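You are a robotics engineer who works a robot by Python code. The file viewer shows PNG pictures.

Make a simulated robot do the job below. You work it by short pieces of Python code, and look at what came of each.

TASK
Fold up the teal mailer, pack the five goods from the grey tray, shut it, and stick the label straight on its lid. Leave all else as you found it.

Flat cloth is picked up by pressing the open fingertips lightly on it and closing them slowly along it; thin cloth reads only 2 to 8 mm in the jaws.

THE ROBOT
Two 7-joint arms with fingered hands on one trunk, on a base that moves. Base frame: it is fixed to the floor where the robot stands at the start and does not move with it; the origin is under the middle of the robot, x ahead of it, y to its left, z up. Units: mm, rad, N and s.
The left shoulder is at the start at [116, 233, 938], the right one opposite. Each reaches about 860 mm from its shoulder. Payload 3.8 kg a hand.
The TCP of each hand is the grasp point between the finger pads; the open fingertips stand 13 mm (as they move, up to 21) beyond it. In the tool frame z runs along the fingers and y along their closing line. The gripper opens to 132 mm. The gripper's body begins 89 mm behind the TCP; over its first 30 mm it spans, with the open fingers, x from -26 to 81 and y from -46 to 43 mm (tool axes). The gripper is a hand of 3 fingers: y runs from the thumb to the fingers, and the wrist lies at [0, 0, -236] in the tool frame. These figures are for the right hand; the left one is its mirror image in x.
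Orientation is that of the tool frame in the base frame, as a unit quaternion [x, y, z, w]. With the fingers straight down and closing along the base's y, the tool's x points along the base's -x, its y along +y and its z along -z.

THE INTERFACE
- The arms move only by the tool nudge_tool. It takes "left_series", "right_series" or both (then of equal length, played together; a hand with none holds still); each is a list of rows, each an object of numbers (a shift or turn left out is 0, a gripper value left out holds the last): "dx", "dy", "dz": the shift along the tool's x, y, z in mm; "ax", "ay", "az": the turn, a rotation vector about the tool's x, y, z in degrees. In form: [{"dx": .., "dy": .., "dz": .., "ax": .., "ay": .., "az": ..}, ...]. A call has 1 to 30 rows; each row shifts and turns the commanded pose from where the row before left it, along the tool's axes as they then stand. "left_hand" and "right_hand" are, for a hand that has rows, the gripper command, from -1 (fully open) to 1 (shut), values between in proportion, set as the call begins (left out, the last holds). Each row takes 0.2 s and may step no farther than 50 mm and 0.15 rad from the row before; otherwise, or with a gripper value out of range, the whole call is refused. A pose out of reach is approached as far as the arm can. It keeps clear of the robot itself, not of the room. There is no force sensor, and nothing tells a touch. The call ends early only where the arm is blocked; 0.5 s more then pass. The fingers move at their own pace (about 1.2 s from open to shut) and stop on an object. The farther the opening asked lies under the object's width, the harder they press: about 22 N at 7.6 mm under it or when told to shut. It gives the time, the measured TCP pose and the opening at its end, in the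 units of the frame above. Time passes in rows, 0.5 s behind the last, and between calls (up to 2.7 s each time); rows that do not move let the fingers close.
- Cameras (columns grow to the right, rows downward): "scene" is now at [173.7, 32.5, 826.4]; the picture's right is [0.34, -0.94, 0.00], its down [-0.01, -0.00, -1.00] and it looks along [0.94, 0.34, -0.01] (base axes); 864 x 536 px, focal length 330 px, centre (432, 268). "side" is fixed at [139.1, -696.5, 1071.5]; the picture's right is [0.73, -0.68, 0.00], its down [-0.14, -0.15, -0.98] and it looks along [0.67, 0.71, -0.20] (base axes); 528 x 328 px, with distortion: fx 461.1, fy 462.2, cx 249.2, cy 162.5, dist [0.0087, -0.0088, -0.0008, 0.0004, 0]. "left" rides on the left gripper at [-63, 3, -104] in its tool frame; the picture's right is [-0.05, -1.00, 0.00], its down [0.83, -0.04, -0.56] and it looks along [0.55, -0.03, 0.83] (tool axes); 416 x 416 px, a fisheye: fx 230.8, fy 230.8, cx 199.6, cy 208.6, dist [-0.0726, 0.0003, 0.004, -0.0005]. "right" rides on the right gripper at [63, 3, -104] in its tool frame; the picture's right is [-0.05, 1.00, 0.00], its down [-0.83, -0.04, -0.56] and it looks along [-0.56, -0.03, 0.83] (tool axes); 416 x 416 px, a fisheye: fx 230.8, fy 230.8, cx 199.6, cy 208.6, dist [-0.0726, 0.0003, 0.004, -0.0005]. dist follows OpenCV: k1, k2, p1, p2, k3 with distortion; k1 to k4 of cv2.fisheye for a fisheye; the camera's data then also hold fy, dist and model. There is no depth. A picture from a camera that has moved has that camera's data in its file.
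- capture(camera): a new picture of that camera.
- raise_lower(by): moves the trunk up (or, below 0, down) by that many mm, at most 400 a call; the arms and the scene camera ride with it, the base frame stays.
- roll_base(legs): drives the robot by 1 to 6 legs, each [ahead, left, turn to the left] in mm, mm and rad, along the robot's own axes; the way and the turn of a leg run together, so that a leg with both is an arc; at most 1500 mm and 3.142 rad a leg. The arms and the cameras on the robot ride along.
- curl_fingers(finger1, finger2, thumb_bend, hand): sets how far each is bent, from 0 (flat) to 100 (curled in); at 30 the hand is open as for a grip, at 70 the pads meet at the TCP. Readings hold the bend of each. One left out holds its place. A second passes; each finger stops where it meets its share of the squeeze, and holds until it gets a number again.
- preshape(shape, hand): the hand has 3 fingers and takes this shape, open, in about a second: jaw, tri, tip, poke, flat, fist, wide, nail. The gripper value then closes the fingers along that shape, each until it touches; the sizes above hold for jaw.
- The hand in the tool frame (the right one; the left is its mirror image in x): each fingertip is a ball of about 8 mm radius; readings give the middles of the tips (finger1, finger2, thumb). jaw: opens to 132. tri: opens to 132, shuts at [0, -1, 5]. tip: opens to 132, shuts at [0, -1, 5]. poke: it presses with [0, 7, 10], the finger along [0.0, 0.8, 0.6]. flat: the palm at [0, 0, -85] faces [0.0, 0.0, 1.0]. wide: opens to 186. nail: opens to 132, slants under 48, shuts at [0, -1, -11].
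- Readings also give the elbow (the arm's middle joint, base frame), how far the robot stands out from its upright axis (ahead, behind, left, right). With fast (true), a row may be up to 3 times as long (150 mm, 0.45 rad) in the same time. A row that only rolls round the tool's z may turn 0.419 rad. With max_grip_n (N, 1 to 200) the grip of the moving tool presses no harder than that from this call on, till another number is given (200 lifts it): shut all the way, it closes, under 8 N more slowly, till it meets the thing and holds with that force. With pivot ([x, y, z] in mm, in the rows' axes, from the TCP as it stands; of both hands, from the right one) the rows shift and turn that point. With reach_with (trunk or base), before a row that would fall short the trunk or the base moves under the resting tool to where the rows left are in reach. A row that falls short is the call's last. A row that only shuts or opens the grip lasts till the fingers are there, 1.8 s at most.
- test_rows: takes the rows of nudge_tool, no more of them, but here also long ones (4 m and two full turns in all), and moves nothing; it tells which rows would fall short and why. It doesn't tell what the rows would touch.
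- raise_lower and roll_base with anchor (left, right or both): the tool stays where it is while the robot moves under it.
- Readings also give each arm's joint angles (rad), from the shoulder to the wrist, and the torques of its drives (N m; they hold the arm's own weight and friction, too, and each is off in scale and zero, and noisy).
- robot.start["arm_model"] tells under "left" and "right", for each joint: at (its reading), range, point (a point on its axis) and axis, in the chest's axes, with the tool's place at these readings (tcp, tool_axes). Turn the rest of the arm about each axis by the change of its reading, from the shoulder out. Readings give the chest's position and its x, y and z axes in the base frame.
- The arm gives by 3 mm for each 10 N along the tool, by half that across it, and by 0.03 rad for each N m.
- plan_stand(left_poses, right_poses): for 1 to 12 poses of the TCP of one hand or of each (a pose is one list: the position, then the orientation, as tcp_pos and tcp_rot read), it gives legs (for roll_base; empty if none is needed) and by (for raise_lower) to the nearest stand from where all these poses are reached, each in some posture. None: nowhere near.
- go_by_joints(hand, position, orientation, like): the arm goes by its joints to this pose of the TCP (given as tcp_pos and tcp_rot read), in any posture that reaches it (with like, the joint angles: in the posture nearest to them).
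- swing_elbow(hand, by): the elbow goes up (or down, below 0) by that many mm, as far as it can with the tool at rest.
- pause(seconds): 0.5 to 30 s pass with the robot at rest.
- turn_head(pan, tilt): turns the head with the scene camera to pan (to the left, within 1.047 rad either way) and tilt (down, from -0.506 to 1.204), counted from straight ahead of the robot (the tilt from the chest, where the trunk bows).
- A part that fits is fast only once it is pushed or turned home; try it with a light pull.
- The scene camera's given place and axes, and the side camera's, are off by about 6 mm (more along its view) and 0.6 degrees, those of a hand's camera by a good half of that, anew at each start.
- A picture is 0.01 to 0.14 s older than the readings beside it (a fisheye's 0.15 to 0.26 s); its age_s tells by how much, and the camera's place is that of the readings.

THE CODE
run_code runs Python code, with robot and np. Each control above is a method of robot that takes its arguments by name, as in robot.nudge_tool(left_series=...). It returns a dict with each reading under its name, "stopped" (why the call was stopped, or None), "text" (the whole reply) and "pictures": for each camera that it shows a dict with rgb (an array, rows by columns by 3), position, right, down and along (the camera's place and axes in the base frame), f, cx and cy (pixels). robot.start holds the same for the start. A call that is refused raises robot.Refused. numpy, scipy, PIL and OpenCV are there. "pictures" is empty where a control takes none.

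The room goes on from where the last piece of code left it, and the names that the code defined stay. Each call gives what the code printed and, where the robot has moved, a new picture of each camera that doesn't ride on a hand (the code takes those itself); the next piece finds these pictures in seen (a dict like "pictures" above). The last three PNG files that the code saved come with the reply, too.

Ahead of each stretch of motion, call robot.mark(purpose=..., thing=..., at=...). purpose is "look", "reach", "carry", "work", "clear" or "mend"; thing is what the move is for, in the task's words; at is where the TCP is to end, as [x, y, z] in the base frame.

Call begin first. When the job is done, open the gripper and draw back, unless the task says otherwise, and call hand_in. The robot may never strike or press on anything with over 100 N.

Request:
begin()

```text
The code runs in /workdir/runs/start0.
t: 0.0
left_tcp_pos: [449.3, 366.3, 933.9]
left_tcp_rot: [0.0, 1.0, 0.0, 0.0]
left_finger_gap: 132.1
left_shape: jaw
left_bend: [30.0, 30.0, 30.0]
left_fingertips: [[-12.2, 73.8, 4.8], [11.3, 73.7, 5.7], [0.1, -75.5, 3.6]]
left_joint angles: [2.372, 1.756, -1.136, 1.819, -1.155, 2.011, -0.859]
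left_joint torques: [8.06, 0.22, 5.81, -1.81, 0.0, 0.08, 0.04]
left_elbow: [234.1, 520.0, 1033.1]
right_tcp_pos: [370.9, 13.3, 961.8]
right_tcp_rot: [0.0, 1.0, 0.0, 0.0]
right_finger_gap: 131.7
right_shape: jaw
right_bend: [30.0, 30.0, 30.0]
right_fingertips: [[11.9, 73.6, 4.7], [-12.2, 73.6, 5.1], [-0.1, -75.2, 4.2]]
right_joint angles: [2.496, 0.672, -0.878, 1.775, 2.047, -2.011, 0.272]
right_joint torques: [13.83, 3.65, 5.58, -2.12, -0.06, 0.04, 0.03]
right_elbow: [418.6, -246.3, 1056.0]
trunk travel left (down, up): [-225.0, 257.0]
robot x, y, heading: [2.2, -0.3, -0.001]
stands out: [537.0, 301.0, 588.0, 313.0]
chest position: [68.4, 0.5, 932.2]
chest axes: [[0.8015, 0.0, -0.598], [0.0, 1.0, 0.0], [0.598, 0.0, 0.8015]]
head pan, tilt: [0.346, 0.012]
at 0 s; pictures: scene, side
```

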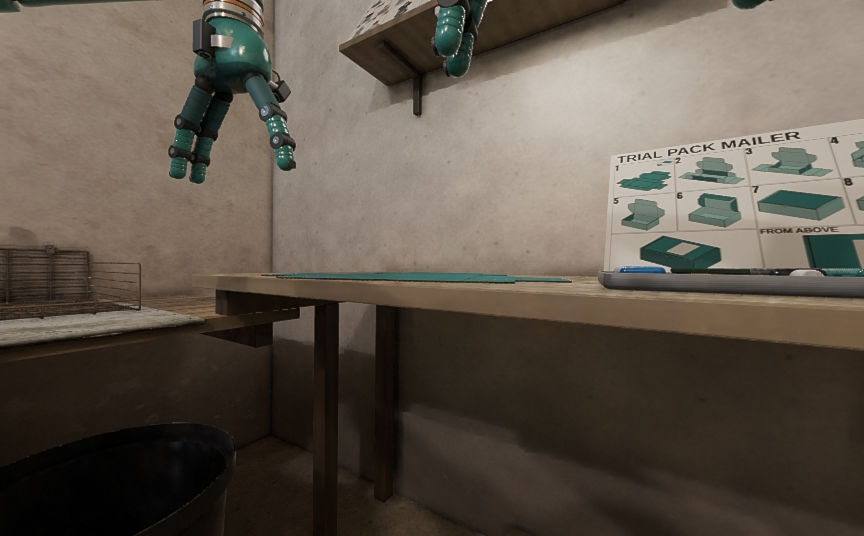

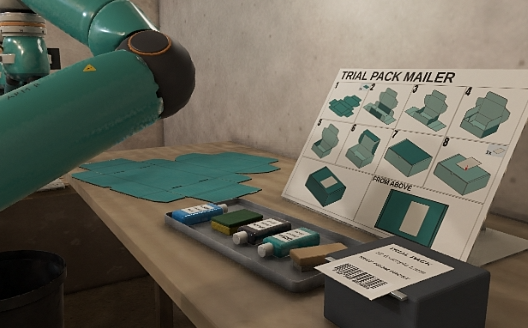

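```python
import json
from PIL import Image
print({k:(v if k!='pictures' else None) for k,v in robot.start.items()})
for k,p in robot.start['pictures'].items():
    print(k,{a:b for a,b in p.items() if a!='rgb'})
im=Image.fromarray(robot.start['pictures']['side']['rgb'])
im.crop((270,50,528,270)).resize((1290,1100),Image.LANCZOS).save('a.png')
im.resize((1584,984),Image.LANCZOS).save('b.png')
print([m for m in dir(robot) if not m.startswith('_')])
```

```text
{'stopped': None, 'text': 't: 0.0\nleft_tcp_pos: [449.3, 366.3, 933.9]\nleft_tcp_rot: [0.0, 1.0, 0.0, 0.0]\nleft_finger_gap: 132.1\nleft_shape: jaw\nleft_bend: [30.0, 30.0, 30.0]\nleft_fingertips: [[-12.2, 73.8, 4.8], [11.3, 73.7, 5.7], [0.1, -75.5, 3.6]]\nleft_joint angles: [2.372, 1.756, -1.136, 1.819, -1.155, 2.011, -0.859]\nleft_joint torques: [8.06, 0.22, 5.81, -1.81, 0.0, 0.08, 0.04]\nleft_elbow: [234.1, 520.0, 1033.1]\nright_tcp_pos: [370.9, 13.3, 961.8]\nright_tcp_rot: [0.0, 1.0, 0.0, 0.0]\nright_finger_gap: 131.7\nright_shape: jaw\nright_bend: [30.0, 30.0, 30.0]\nright_fingertips: [[11.9, 73.6, 4.7], [-12.2, 73.6, 5.1], [-0.1, -75.2, 4.2]]\nright_joint angles: [2.496, 0.672, -0.878, 1.775, 2.047, -2.011, 0.272]\nright_joint torques: [13.83, 3.65, 5.58, -2.12, -0.06, 0.04, 0.03]\nright_elbow: [418.6, -246.3, 1056.0]\ntrunk travel left (down, up): [-225.0, 257.0]\nrobot x, y, heading: [2.2, -0.3, -0.001]\nstands out: [537.0, 301.0, 588.0, 313.0]\nchest position: [68.4, 0.5, 932.2]\nchest axes: [[0.8015, 0.0, -0.598], [0.0, 1.0, 0.0], [0.598, 0.0, 0.8015]]\nhead pan, tilt: [0.346, 0.012]', 't': 0.0, 'left_tcp_pos': [449.3, 366.3, 933.9], 'left_tcp_rot': [0.0, 1.0, 0.0, 0.0], 'left_finger_gap': 132.1, 'left_shape': 'jaw', 'left_bend': [30.0, 30.0, 30.0], 'left_fingertips': [[-12.2, 73.8, 4.8], [11.3, 73.7, 5.7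], [0.1, -75.5, 3.6]], 'left_joint angles': [2.372, 1.756, -1.136, 1.819, -1.155, 2.011, -0.859], 'left_joint torques': [8.06, 0.22, 5.81, -1.81, 0.0, 0.08, 0.04], 'left_elbow': [234.1, 520.0, 1033.1], 'right_tcp_pos': [370.9, 13.3, 961.8], 'right_tcp_rot': [0.0, 1.0, 0.0, 0.0], 'right_finger_gap': 131.7, 'right_shape': 'jaw', 'right_bend': [30.0, 30.0, 30.0], 'right_fingertips': [[11.9, 73.6, 4.7], [-12.2, 73.6, 5.1], [-0.1, -75.2, 4.2]], 'right_joint angles': [2.496, 0.672, -0.878, 1.775, 2.047, -2.011, 0.272], 'right_joint torques': [13.83, 3.65, 5.58, -2.12, -0.06, 0.04, 0.03], 'right_elbow': [418.6, -246.3, 1056.0], 'trunk travel left (down, up)': [-225.0, 257.0], 'robot x, y, heading': [2.2, -0.3, -0.001], 'stands out': [537.0, 301.0, 588.0, 313.0], 'chest position': [68.4, 0.5, 932.2], 'chest axes': [[0.8015, 0.0, -0.598], [0.0, 1.0, 0.0], [0.598, 0.0, 0.8015]], 'head pan, tilt': [0.346, 0.012], 'pictures': None, 'arm_model': {'left': {'at': [2.3719, 1.75632, -1.13569, 1.81811, -1.15488, 2.00992, -0.858], 'range': [[-1.15192, 2.96706], [-0.40143, 2.56563], [-2.56563, 2.56563], [0.03491, 2.51327], [-2.86234, 2.86234], [-2.00713, 2.00713], [-3.00197, 3.00197]], 'point': [[20.0, 173.9, 0.0], [34.2, 232.6, 33.5], [41.9, 322.0, 69.5], [69.4, 519.6, 179.1], [102.1, 487.0, 267.5], [161.8, 367.3, 419.3], [194.7, 367.3, 375.2]], 'axis': [[0.0, -0.9553, -0.2955], [-0.7182, -0.2056, 0.6648], [-0.0795, -0.9248, -0.372], [0.9427, 0.0516, -0.3298], [-0.2948, 0.5918, -0.7502], [0.524, 0.7567, 0.391], [-0.5979, -0.0001, 0.8016]], 'slides': [False, False, False, False, False, False, False], 'tcp': [303.1, 367.3, 229.9], 'tool_axes': [[-0.8016, -0.0003, -0.5979], [-0.0003, 1.0, -0.0001], [0.5979, 0.0001, -0.8016]]}, 'right': {'at': [2.49652, 0.67213, -0.87738, 1.77483, 2.04727, -2.0101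, 0.27314], 'range': [[-1.15192, 2.96706], [-0.40143, 2.56563], [-2.56563, 2.56563], [0.03491, 2.51327], [-2.86234, 2.86234], [-2.00713, 2.00713], [-3.00197, 3.00197]], 'point': [[20.0, -173.9, 0.0], [32.3, -232.1, 35.1], [86.4, -244.4, 114.2], [202.7, -247.6, 309.9], [174.1, -163.0, 354.4], [83.2, 13.4, 394.0], [116.2, 13.4, 349.9]], 'axis': [[0.0, -0.9553, 0.2955], [0.7991, -0.1777, -0.5744], [0.5601, -0.1273, 0.8186], [-0.7542, -0.4871, 0.4403], [-0.4491, 0.8719, 0.1954], [0.7716, 0.2682, 0.5768], [0.5987, 0.0001, -0.801]], 'slides': [False, False, False, False, False, False, False], 'tcp': [224.7, 13.4, 204.7], 'tool_axes': [[-0.801, 0.0016, -0.5987], [0.0012, 1.0, 0.001], [0.5987, 0.0001, -0.801]]}}}
scene {'position': array([173.7,  32.5, 826.4]), 'right': array([ 0.338 , -0.9412,  0.    ]), 'down': array([-0.0108, -0.0039, -0.9999]), 'along': array([ 0.9411,  0.3379, -0.0115]), 'f': 329.6, 'cx': 432.0, 'cy': 268.0, 'age_s': 0.019}
right {'position': array([ 308.4,   17.3, 1064.9]), 'right': array([5.300e-02, 9.986e-01, 8.000e-04]), 'down': array([ 0.8307, -0.0445,  0.5549]), 'along': array([ 0.5542, -0.0287, -0.8319]), 'f': 230.8, 'cx': 199.6, 'cy': 208.6, 'fy': 230.8, 'dist': array([-0.0726,  0.0003,  0.004 , -0.0005]), 'model': 'fisheye', 'age_s': 0.177}
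left {'position': array([ 513.8,  371.8, 1036.6]), 'right': array([ 5.200e-02, -9.986e-01, -2.000e-04]), 'down': array([-0.8308, -0.0434,  0.5549]), 'along': array([-0.5541, -0.0286, -0.832 ]), 'f': 230.8, 'cx': 199.6, 'cy': 208.6, 'fy': 230.8, 'dist': array([-0.0726,  0.0003,  0.004 , -0.0005]), 'model': 'fisheye', 'age_s': 0.213}
side {'position': array([ 139.1, -696.5, 1071.5]), 'right': array([ 0.7293, -0.6842,  0.    ]), 'down': array([-0.1383, -0.1474, -0.9794]), 'along': array([ 0.6701,  0.7143, -0.2021]), 'f': 461.1, 'cx': 249.2, 'cy': 162.5, 'fy': 462.2, 'dist': array([ 0.0087, -0.0088, -0.0008,  0.0004,  0.    ]), 'model': 'radial', 'age_s': 0.121}
['Refused', 'start']
at 0 s; pictures: a.png, b.png
```

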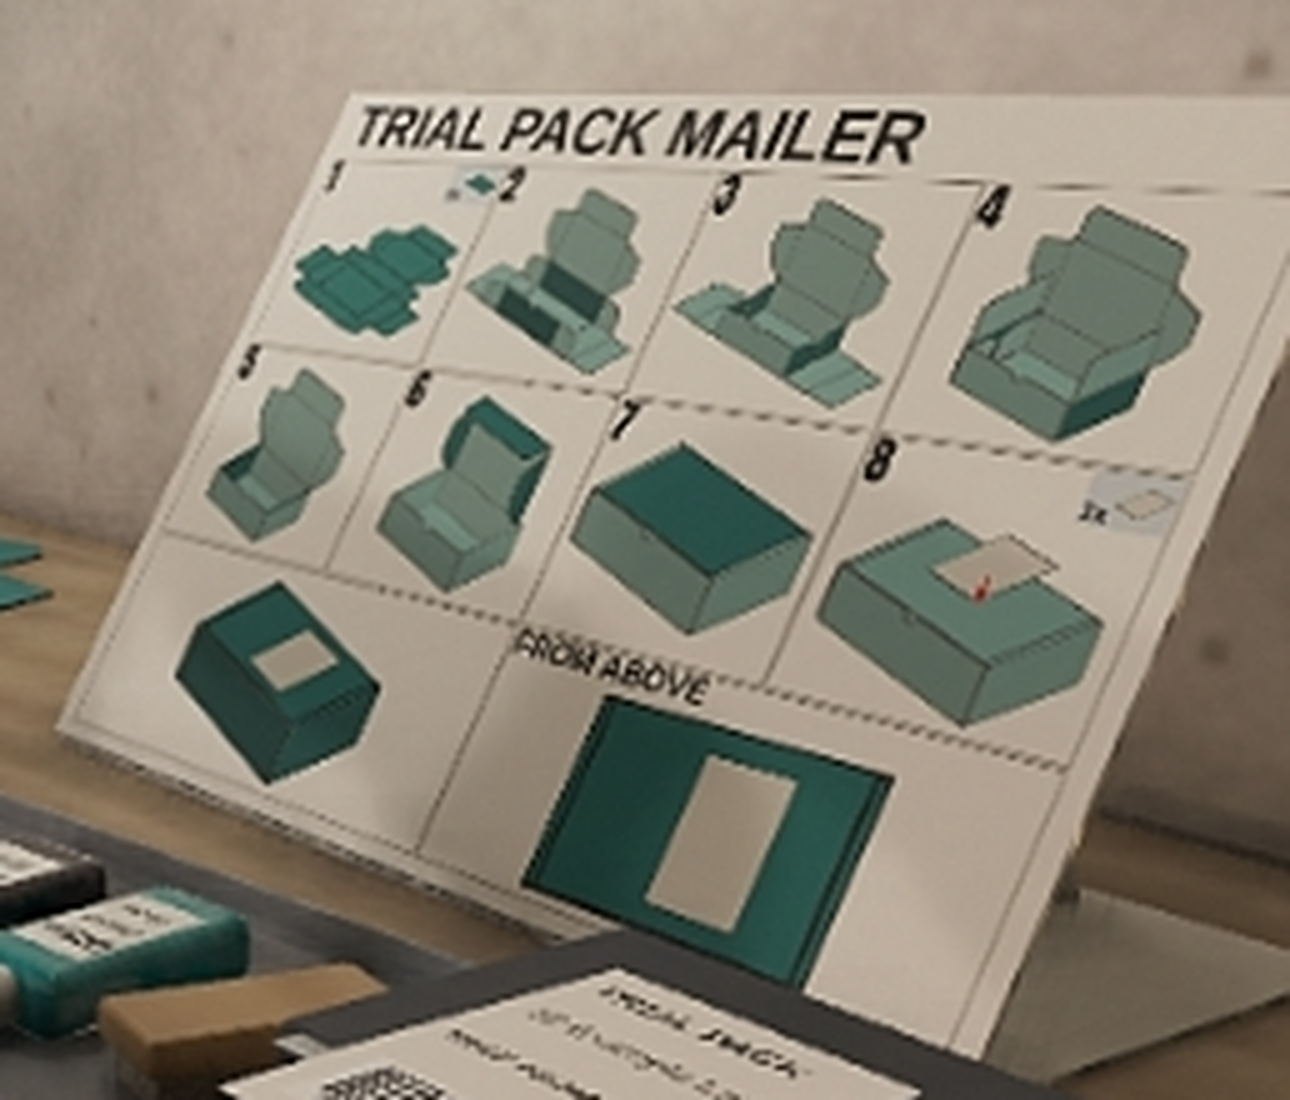

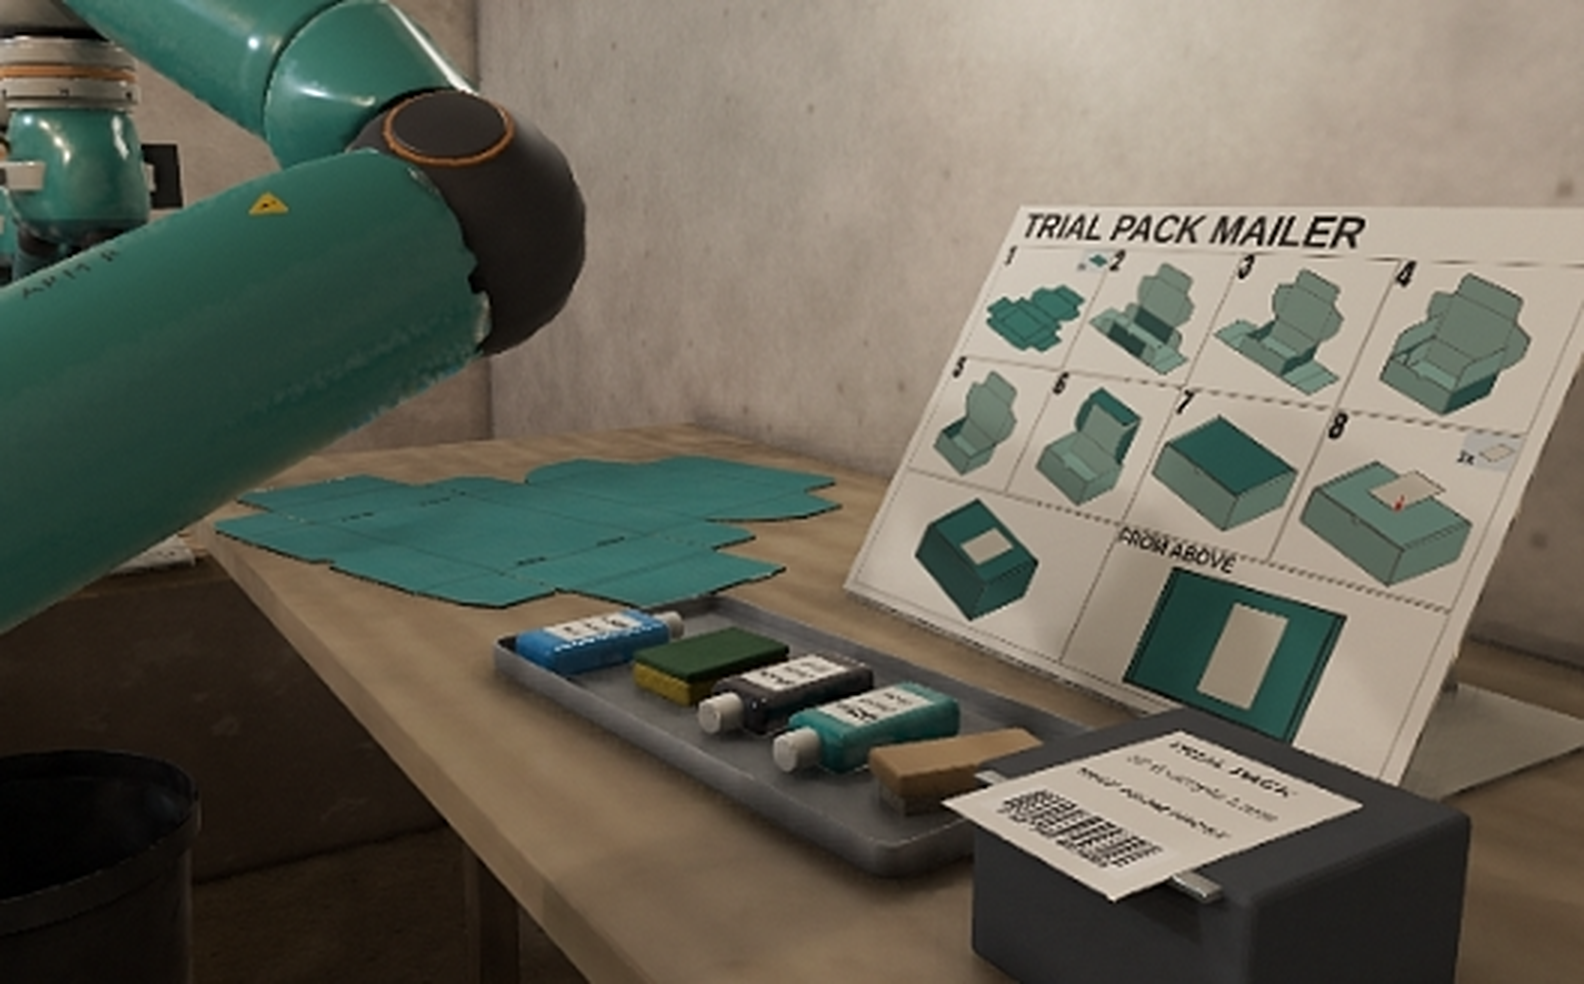

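```python
import cv2
def cap(c):
    r=robot.capture(camera=c)
    return r['pictures'][c]
L=cap('left');R=cap('right')
Image.fromarray(L['rgb']).resize((1040,1040),Image.LANCZOS).save('a.png')
Image.fromarray(R['rgb']).resize((1040,1040),Image.LANCZOS).save('b.png')
im=Image.fromarray(robot.start['pictures']['scene']['rgb'])
im.crop((590,110,864,310)).resize((1370,1000),Image.LANCZOS).save('c.png')
```

```text
at 0 s; pictures: a.png, b.png, c.png
```

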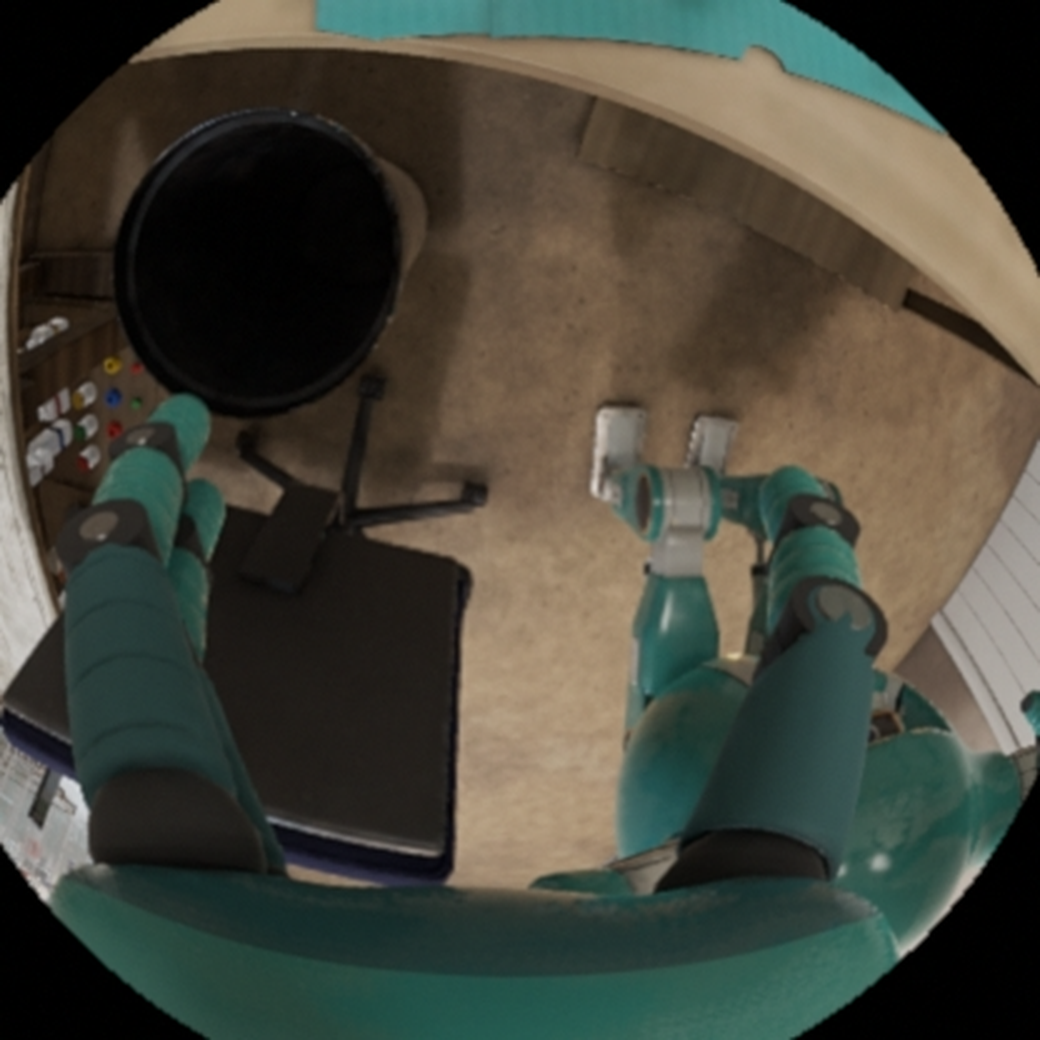

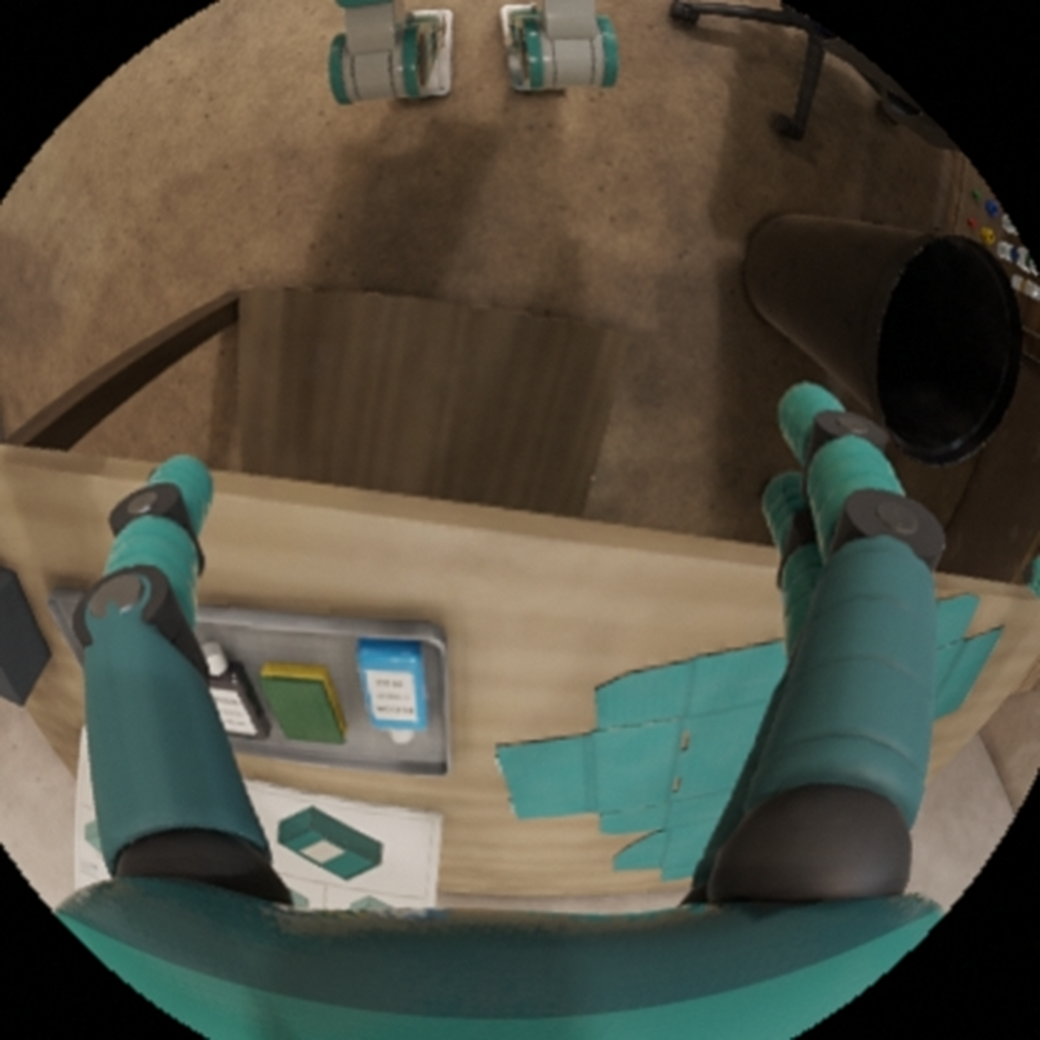

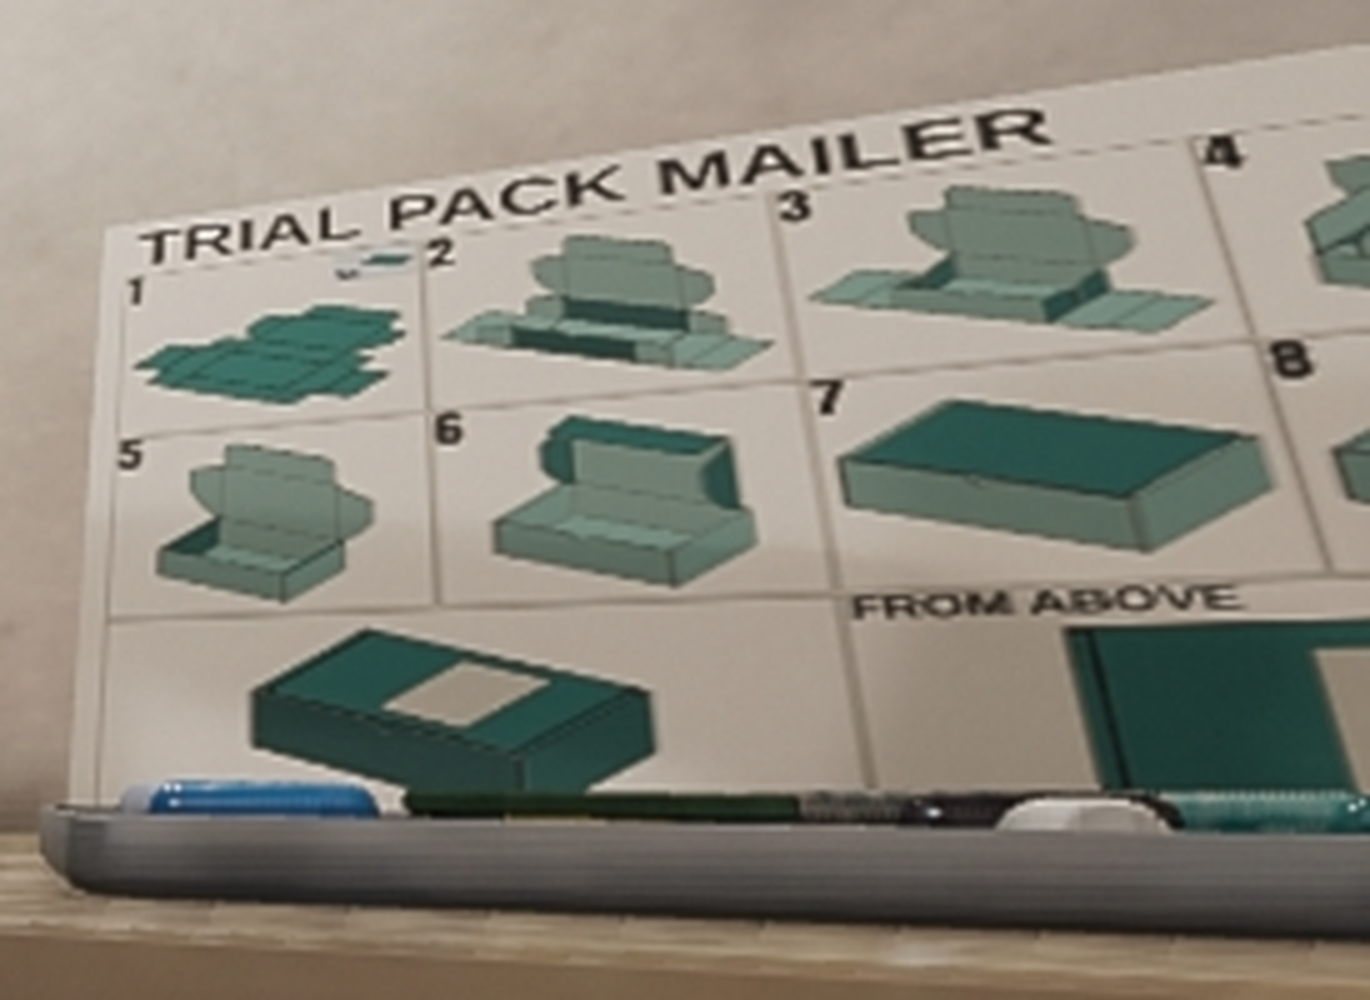

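```python
lib = r'''
import numpy as np, cv2, pickle, os
from PIL import Image, ImageDraw
from scipy.spatial.transform import Rotation as Rot, Slerp
def cam_R(p):
    M=np.array([p['right'],p['down'],p['along']],float)
    U,_,Vt=np.linalg.svd(M); return U@Vt
def proj(p,X):
    X=np.atleast_2d(np.asarray(X,float)); Xc=(X-np.array(p['position']))@cam_R(p).T
    fx=p['f'];fy=p.get('fy',fx); m=p.get('model')
    if m=='fisheye':
        r=np.hypot(Xc[:,0],Xc[:,1]); th=np.arctan2(r,Xc[:,2]); k=p['dist']
        td=th*(1+k[0]*th**2+k[1]*th**4+k[2]*th**6+k[3]*th**8)
        s=td/np.maximum(r,1e-9); x=Xc[:,0]*s;y=Xc[:,1]*s
    else:
        z=np.where(Xc[:,2]>1e-3,Xc[:,2],np.nan)
        x=Xc[:,0]/z;y=Xc[:,1]/z
        if m=='radial':
            k1,k2,p1,p2,k3=p['dist'];r2=x*x+y*y;c=1+k1*r2+k2*r2**2+k3*r2**3
            x,y=x*c+2*p1*x*y+p2*(r2+2*x*x), y*c+p1*(r2+2*y*y)+2*p2*x*y
    return np.stack([fx*x+p['cx'],fy*y+p['cy']],1)
def ray(p,uv):
    uv=np.atleast_2d(np.asarray(uv,float)); fx=p['f'];fy=p.get('fy',fx); m=p.get('model')
    x=(uv[:,0]-p['cx'])/fx;y=(uv[:,1]-p['cy'])/fy
    if m=='fisheye':
        td=np.hypot(x,y);th=td.copy();k=p['dist']
        for _ in range(30):
            f=th*(1+k[0]*th**2+k[1]*th**4+k[2]*th**6+k[3]*th**8)-td
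            th-=f/(1+3*k[0]*th**2+5*k[1]*th**4+7*k[2]*th**6+9*k[3]*th**8)
        s=np.sin(th)/np.maximum(td,1e-9); d=np.stack([x*s,y*s,np.cos(th)],1)
    else:
        if m=='radial':
            u=cv2.undistortPoints(np.stack([x,y],1)[:,None,:],np.eye(3),np.array(p['dist']))[:,0,:];x,y=u[:,0],u[:,1]
        d=np.stack([x,y,np.ones_like(x)],1);d/=np.linalg.norm(d,axis=1)[:,None]
    return d@cam_R(p)
def onz(p,uv,z):
    d=ray(p,uv);o=np.array(p['position']);return o+d*((z-o[2])/d[:,2])[:,None]
def tri(obs):
    A=np.zeros((3,3));b=np.zeros(3)
    for p,uv in obs:
        d=ray(p,uv)[0];M=np.eye(3)-np.outer(d,d);A+=M;b+=M@np.array(p['position'])
    X=np.linalg.solve(A,b);return X,[np.round(proj(p,X)[0]-uv,1) for p,uv in obs]
def warp(p,O,U,V,ur,vr,s=2):
    us=np.arange(ur[0],ur[1],1/s);vs=np.arange(vr[0],vr[1],1/s)
    uu,vv=np.meshgrid(us,vs);X=np.array(O)+uu.reshape(-1,1)*np.array(U)+vv.reshape(-1,1)*np.array(V)
    q=np.nan_to_num(proj(p,X),nan=-10).astype(np.float32).reshape(len(vs),len(us),2)
    return cv2.remap(np.ascontiguousarray(p['rgb']),q[...,0],q[...,1],cv2.INTER_CUBIC)
def top(p,z,xr,yr,s=2,grid=50):
    im=warp(p,[0,0,z],[0,-1,0],[-1,0,0],(-yr[1],-yr[0]),(-xr[1],-xr[0]),s)
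    im=Image.fromarray(im);d=ImageDraw.Draw(im)
    if grid:
        for x in range(int(np.ceil(xr[0]/grid)*grid),int(xr[1]),grid):
            v=(xr[1]-x)*s;d.text((2,v-5),str(x),fill=(255,255,0))
            for y in range(int(np.ceil(yr[0]/grid)*grid),int(yr[1]),grid):
                u=(yr[1]-y)*s;d.line([u-3,v,u+3,v],fill=(255,0,0));d.line([u,v-3,u,v+3],fill=(255,0,0))
        for y in range(int(np.ceil(yr[0]/grid)*grid),int(yr[1]),grid):
            d.text(((yr[1]-y)*s-8,2),str(y),fill=(255,255,0))
    return im
def zoom(p,box=None,s=3,grid=0,gain=1.0,lines=None,pts=None):
    rgb=p['rgb']
    if gain!=1: rgb=(255*np.clip(rgb/255.,0,1)**(1/gain)).astype(np.uint8)
    im=Image.fromarray(rgb)
    if box is None: box=(0,0)+im.size
    im=im.crop(box).resize((int((box[2]-box[0])*s),int((box[3]-box[1])*s)),Image.BICUBIC);d=ImageDraw.Draw(im)
    f=lambda q:((q[0]-box[0]+.5)*s,(q[1]-box[1]+.5)*s)
    if grid:
        for u in range(-(-box[0]//grid)*grid,box[2],grid):
            d.text((f((u,0))[0]-6,1),str(u),fill=(255,255,0))
            for v in range(-(-box[1]//grid)*grid,box[3],grid):
                a,b=f((u,v));d.line([a-2,b,a+2,b],fill=(255,0,0));d.line([a,b-2,a,b+2],fill=(255,0,0))
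        for v in range(-(-box[1]//grid)*grid,box[3],grid): d.text((1,f((0,v))[1]-5),str(v),fill=(255,255,0))
    for L in (lines or []):
        L=np.array(L,float);P=np.concatenate([np.linspace(L[i],L[i+1],12) for i in range(len(L)-1)]);q=proj(p,P)
        q=q[~np.isnan(q).any(1)]
        if len(q)>1: d.line([f(a) for a in q],fill=(255,60,255),width=1)
    if pts is not None:
        for q in proj(p,pts):
            if not np.isnan(q).any():
                a,b=f(q);d.ellipse([a-3,b-3,a+3,b+3],outline=(255,255,0))
    return im
'''
open('lib.py','w').write(lib); exec(lib)
np.set_printoptions(suppress=True,precision=2,linewidth=160)
S0=robot.start['pictures']
print(tri([(S0['side'],np.array([282,196.5])),(S0['scene'],np.array([603.5,272]))]))
print(tri([(S0['side'],np.array([339.5,68.5])),(S0['scene'],np.array([610.5,155]))]))
print(tri([(S0['side'],np.array([261,189.5])),(S0['scene'],np.array([573,281])),(R,np.array([206.5,327]))]))
top(R,800,(400,1000),(-400,700),1.2).save('a.png')
top(S0['side'],800,(400,1100),(-500,800),1.1).save('b.png')
```

```text
(array([831.7 , -58.31, 808.65]), [array([-0.3, -1.9]), array([0.8, 2.1])])
(array([ 978.68,  -88.36, 1065.68]), [array([0.5, 1.2]), array([-0.4, -1.3])])
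(array([832.09,   1.16, 802.92]), [array([0.9, 2.3]), array([-4.7, -4.1]), array([-2.3, -1. ])])
at 0 s; pictures: a.png, b.png
```

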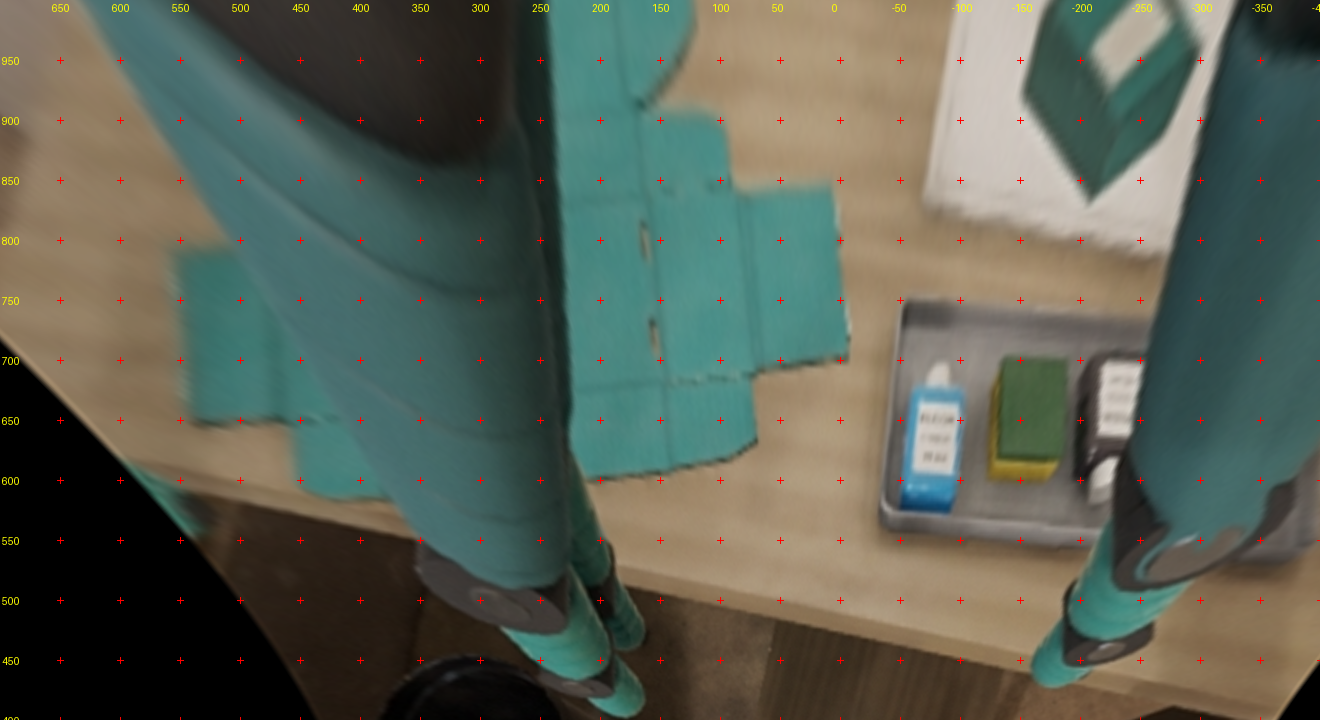

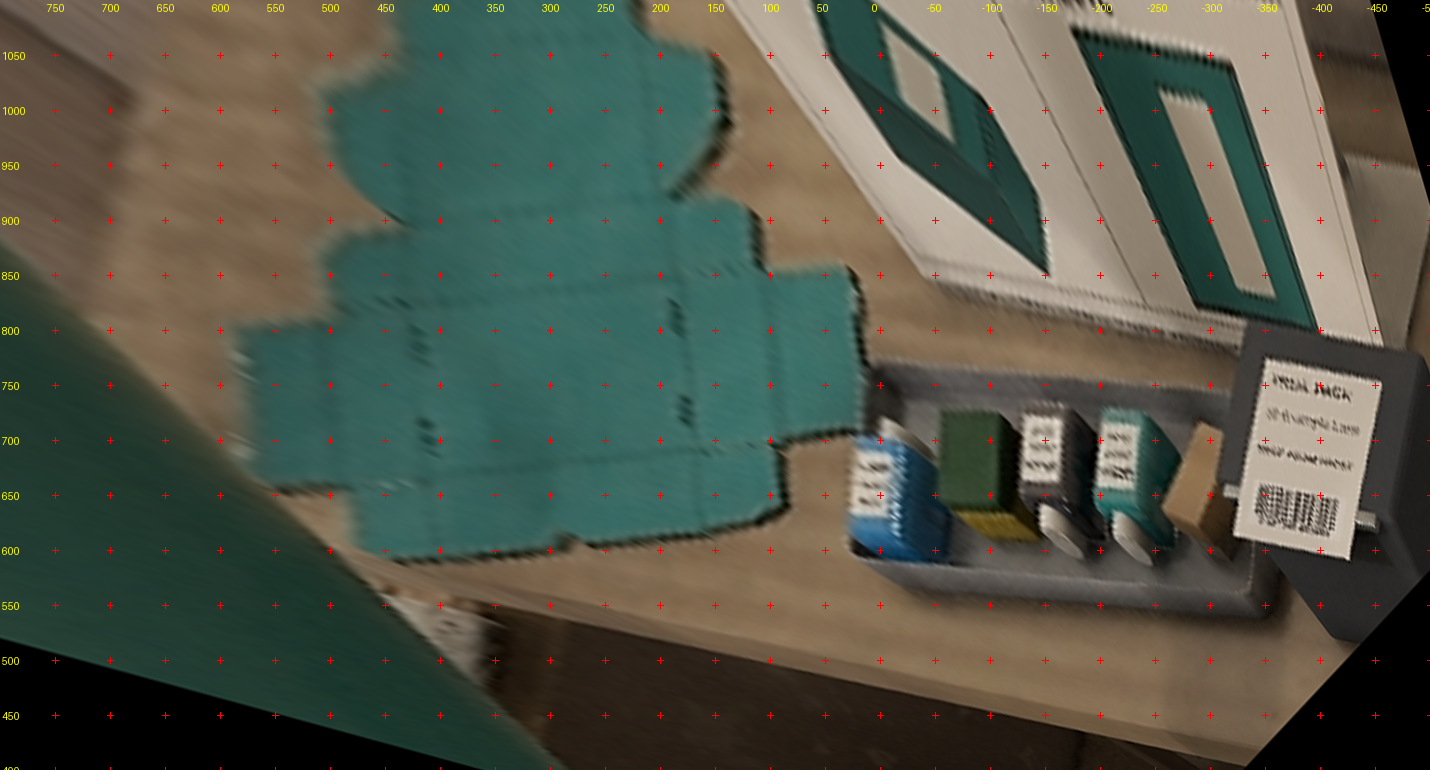

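```python
robot.mark(purpose="look",thing="teal mailer",at=[449,366,1184])
r=robot.raise_lower(by=250)
print(r['text'])
r=robot.turn_head(pan=0.3,tilt=0.45)
print(r['text'])
for k,p in r['pictures'].items():
    print(k,{a:b for a,b in p.items() if a!='rgb'})
```

```text
t: 3.7
left_tcp_pos: [450.3, 368.7, 1183.9]
left_tcp_rot: [-0.001, 1.0, 0.0, -0.003]
left_finger_gap: 132.1
left_shape: jaw
left_bend: [30.0, 30.0, 30.0]
left_fingertips: [[-12.2, 73.8, 4.8], [11.3, 73.7, 5.7], [0.1, -75.5, 3.6]]
left_joint angles: [1.719, 1.408, -0.988, 1.506, -1.316, 2.009, -0.991]
left_joint torques: [12.64, 3.68, 5.78, -0.94, 0.1, 0.05, -0.02]
left_elbow: [210.2, 488.5, 1283.5]
right_tcp_pos: [372.4, 13.4, 1208.4]
right_tcp_rot: [0.0, 1.0, 0.0, -0.003]
right_finger_gap: 131.7
right_shape: jaw
right_bend: [30.0, 30.0, 30.0]
right_fingertips: [[11.9, 73.6, 4.7], [-12.2, 73.6, 5.1], [-0.1, -75.2, 4.2]]
right_joint angles: [1.993, 0.565, -0.892, 1.527, 1.904, -2.009, -0.035]
right_joint torques: [15.32, 4.54, 5.74, -1.62, 0.01, -0.05, 0.03]
right_elbow: [333.9, -249.9, 1311.1]
trunk travel left (down, up): [-475.0, 7.0]
robot x, y, heading: [2.4, -0.3, -0.001]
stands out: [538.0, 280.0, 554.0, 319.0]
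chest position: [-8.6, -0.7, 1178.4]
chest axes: [[0.9873, -0.0001, -0.1589], [0.0, 1.0, -0.0002], [0.1589, 0.0002, 0.9873]]
head pan, tilt: [0.346, 0.012]
t: 5.0
left_tcp_pos: [449.4, 365.8, 1183.1]
left_tcp_rot: [-0.001, 1.0, 0.001, -0.001]
left_finger_gap: 132.1
left_shape: jaw
left_bend: [30.0, 30.0, 30.0]
left_fingertips: [[-12.2, 73.8, 4.8], [11.3, 73.7, 5.7], [0.1, -75.5, 3.6]]
left_joint angles: [1.721, 1.408, -0.988, 1.506, -1.316, 2.009, -0.991]
left_joint torques: [12.91, 4.12, 6.23, -0.95, 0.01, 0.09, 0.05]
left_elbow: [210.2, 489.7, 1289.5]
right_tcp_pos: [371.0, 13.8, 1211.4]
right_tcp_rot: [0.001, 1.0, 0.001, -0.001]
right_finger_gap: 131.7
right_shape: jaw
right_bend: [30.0, 30.0, 30.0]
right_fingertips: [[11.9, 73.6, 4.7], [-12.2, 73.6, 5.1], [-0.1, -75.2, 4.2]]
right_joint angles: [1.995, 0.565, -0.892, 1.529, 1.906, -2.011, -0.033]
right_joint torques: [15.3, 5.25, 5.8, -1.51, -0.04, 0.01, 0.04]
right_elbow: [333.2, -252.0, 1311.8]
trunk travel left (down, up): [-475.0, 7.0]
robot x, y, heading: [2.2, -0.3, -0.001]
stands out: [537.0, 280.0, 554.0, 319.0]
chest position: [-10.3, -0.7, 1177.5]
chest axes: [[0.9874, 0.0, -0.1581], [0.0, 1.0, 0.0], [0.1581, 0.0, 0.9874]]
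head pan, tilt: [0.3, 0.452]
at 5 s; pictures: scene, side
```

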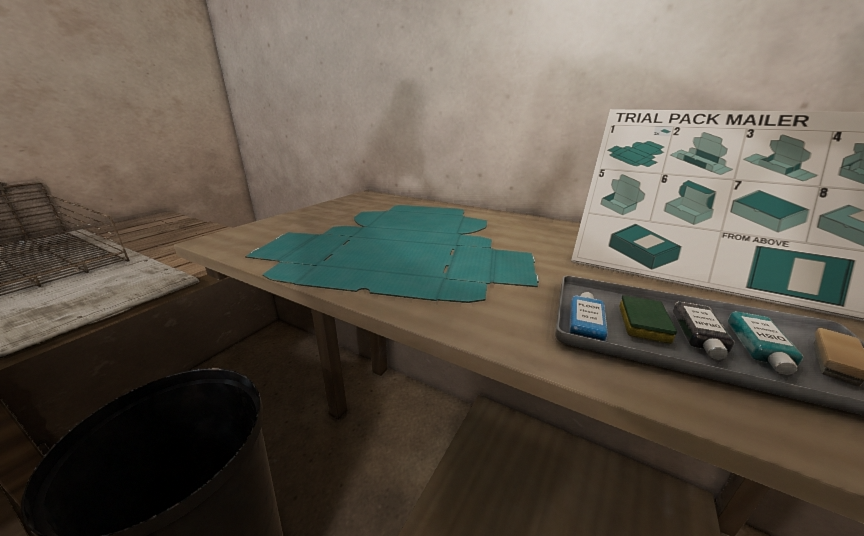

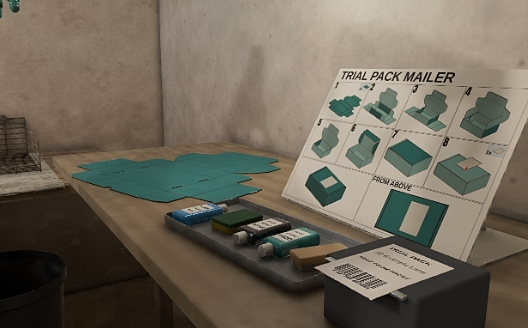

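```python
S1=dict(seen); R1=cap('right'); L1=cap('left')
print({a:b for a,b in S1['scene'].items() if a!='rgb'})
zoom(S1['scene'],(230,190,560,320),4.5,grid=20,gain=1.3).save('a.png')
top(S1['scene'],803,(500,1300),(-100,900),1.3).save('b.png')
im=Image.new('RGB',(1664,832)); im.paste(zoom(L1,None,2,gain=1.5),(0,0)); im.paste(zoom(R1,None,2,gain=1.5),(832,0)); im.save('c.png')
```

```text
{'position': array([ 200.9,   28.7, 1062.1]), 'right': array([ 0.29, -0.96,  0.  ]), 'down': array([-0.42, -0.13, -0.9 ]), 'along': array([ 0.86,  0.27, -0.44]), 'f': 329.6, 'cx': 432.0, 'cy': 268.0, 'age_s': 0.039}
at 5 s; pictures: a.png, b.png, c.png
```

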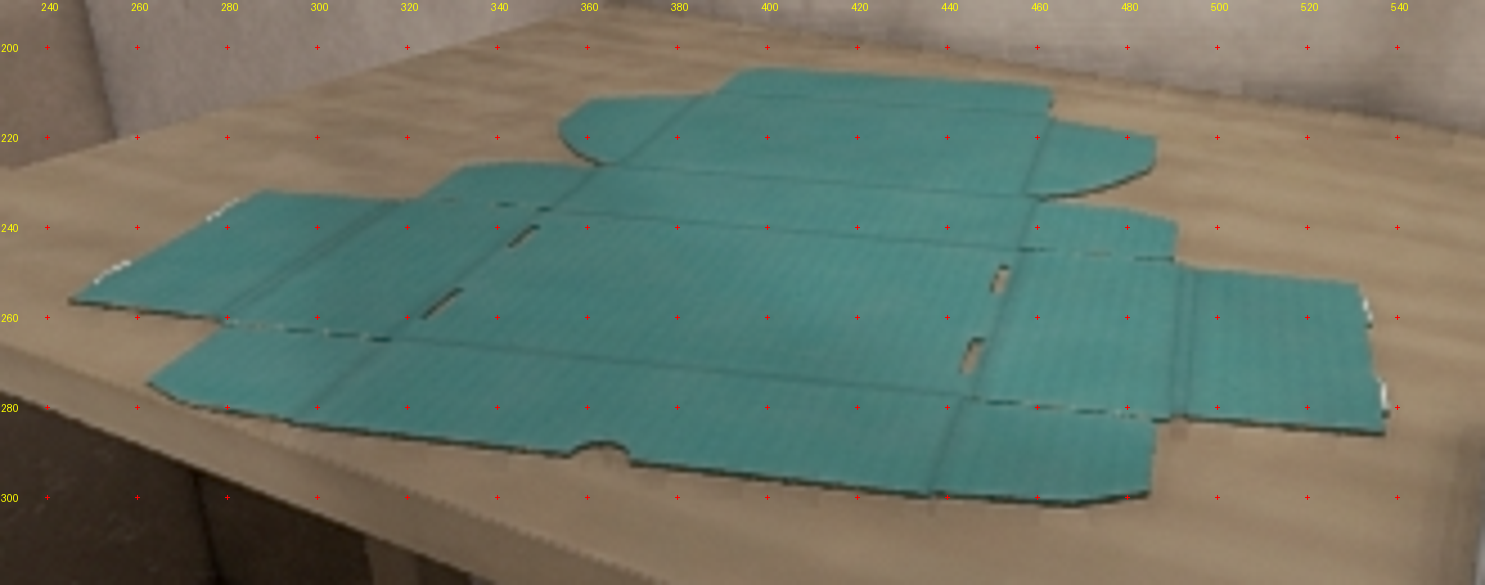

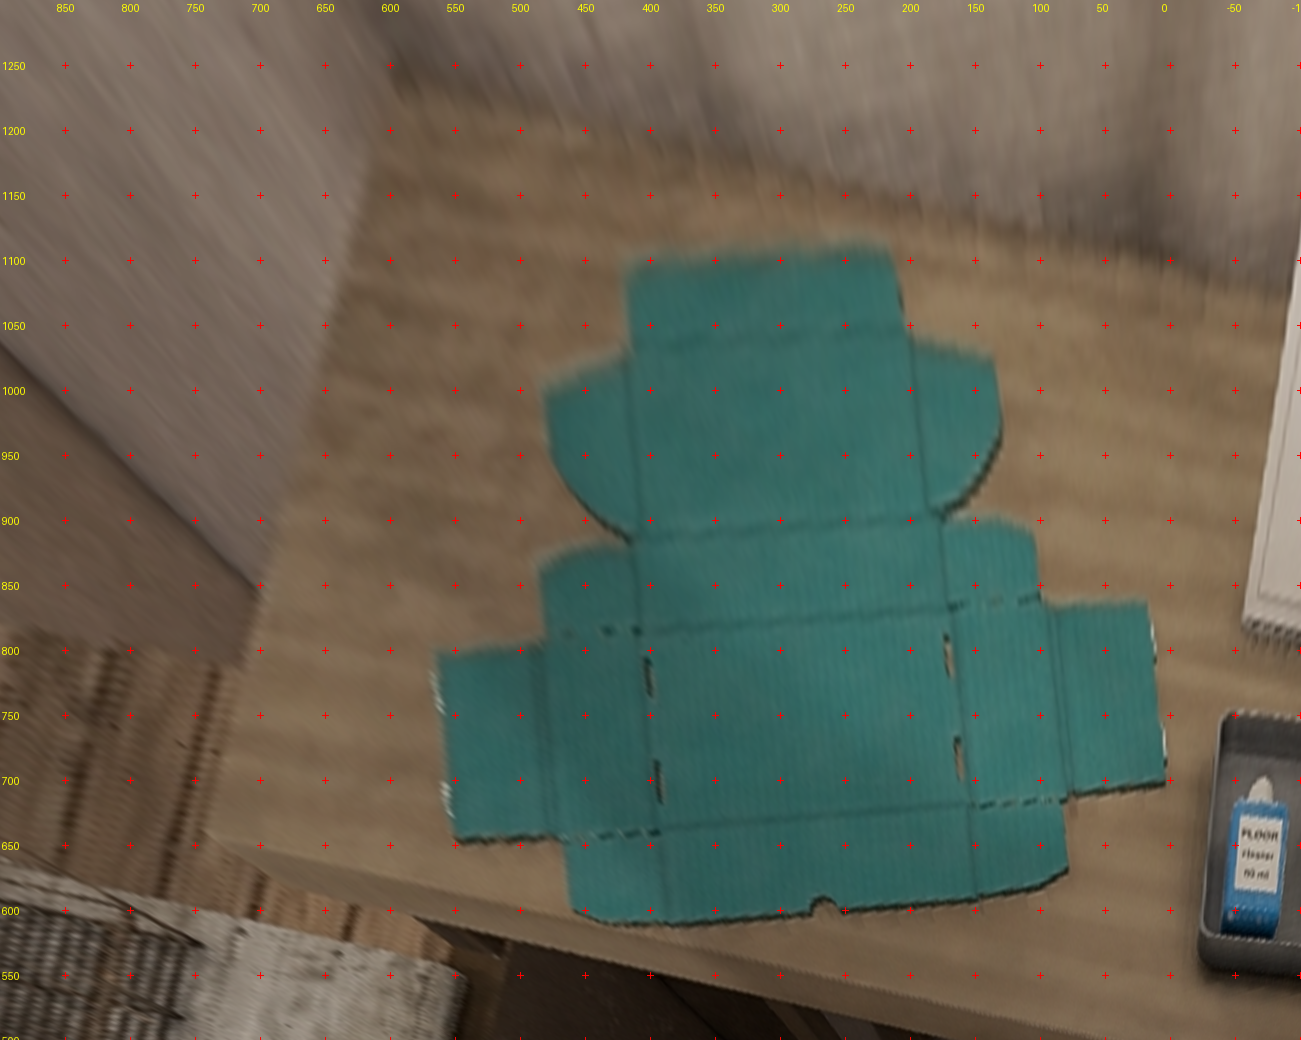

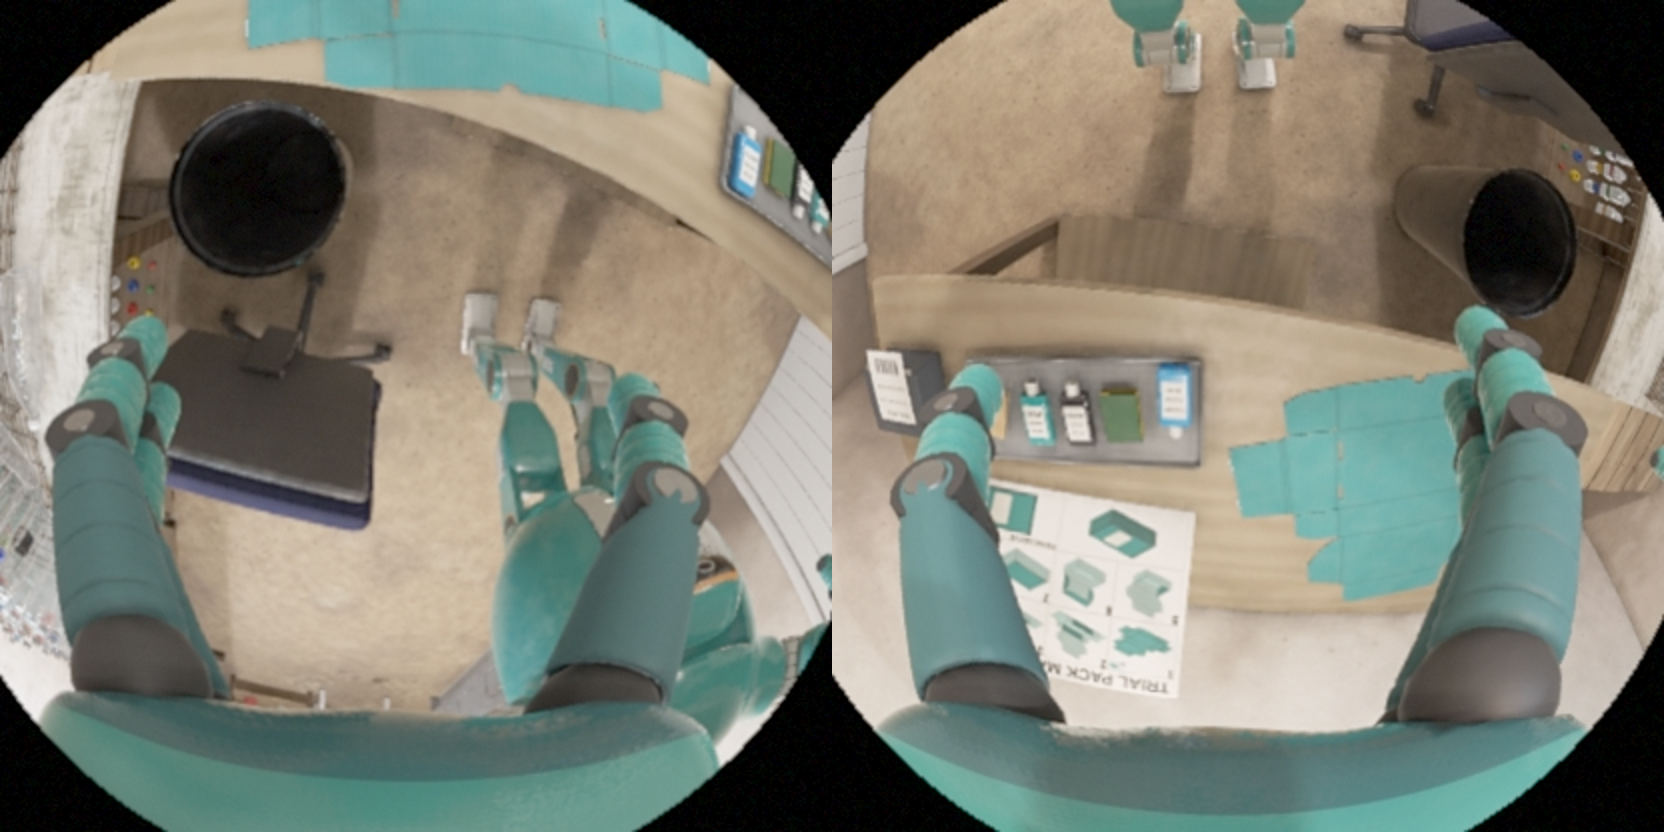

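```python
def bright(p,g):
    q=dict(p);q['rgb']=(255*(p['rgb']/255.)**(1/g)).astype(np.uint8);return q
top(bright(L1,1.5),0,(-600,1000),(-600,1200),0.7,grid=100).save('a.png')
top(bright(R1,1.5),0,(-600,1000),(-600,1200),0.7,grid=100).save('b.png')
# bin rim from several views
from scipy.optimize import least_squares
obs=[(L1,np.array([[171,188],[262,101],[347,188],[258,273],[198,128],[322,128],[320,250],[197,250]])/2),
     (R1,(np.array([[1465,245],[1520,168],[1577,240],[1525,316]])-[832,0])/2),
     (S1['scene'],np.array([[260,400],[215,369],[120,392],[40,465],[22,500],[230,455],[160,505]])),
     (L,np.array([[116,262],[275,110],[402,250],[255,415]])/2.5)]
def f(v):
    return np.concatenate([np.linalg.norm(onz(p,uv,v[2])[:,:2]-v[:2],axis=1)-v[3] for p,uv in obs])
s=least_squares(f,[400,600,500,170]);print(s.x,s.fun)
```

```text
[447.38 610.76 543.18 158.44] [ -0.17   5.27  -0.04 -10.08   6.51  -2.87   0.42 -11.11   7.69  16.19  -6.75 -10.31  -0.83  -7.36  14.57   5.84  11.05  -2.69  -4.24  -5.78   4.12   1.05
 -10.5 ]
at 5 s; pictures: a.png, b.png
```

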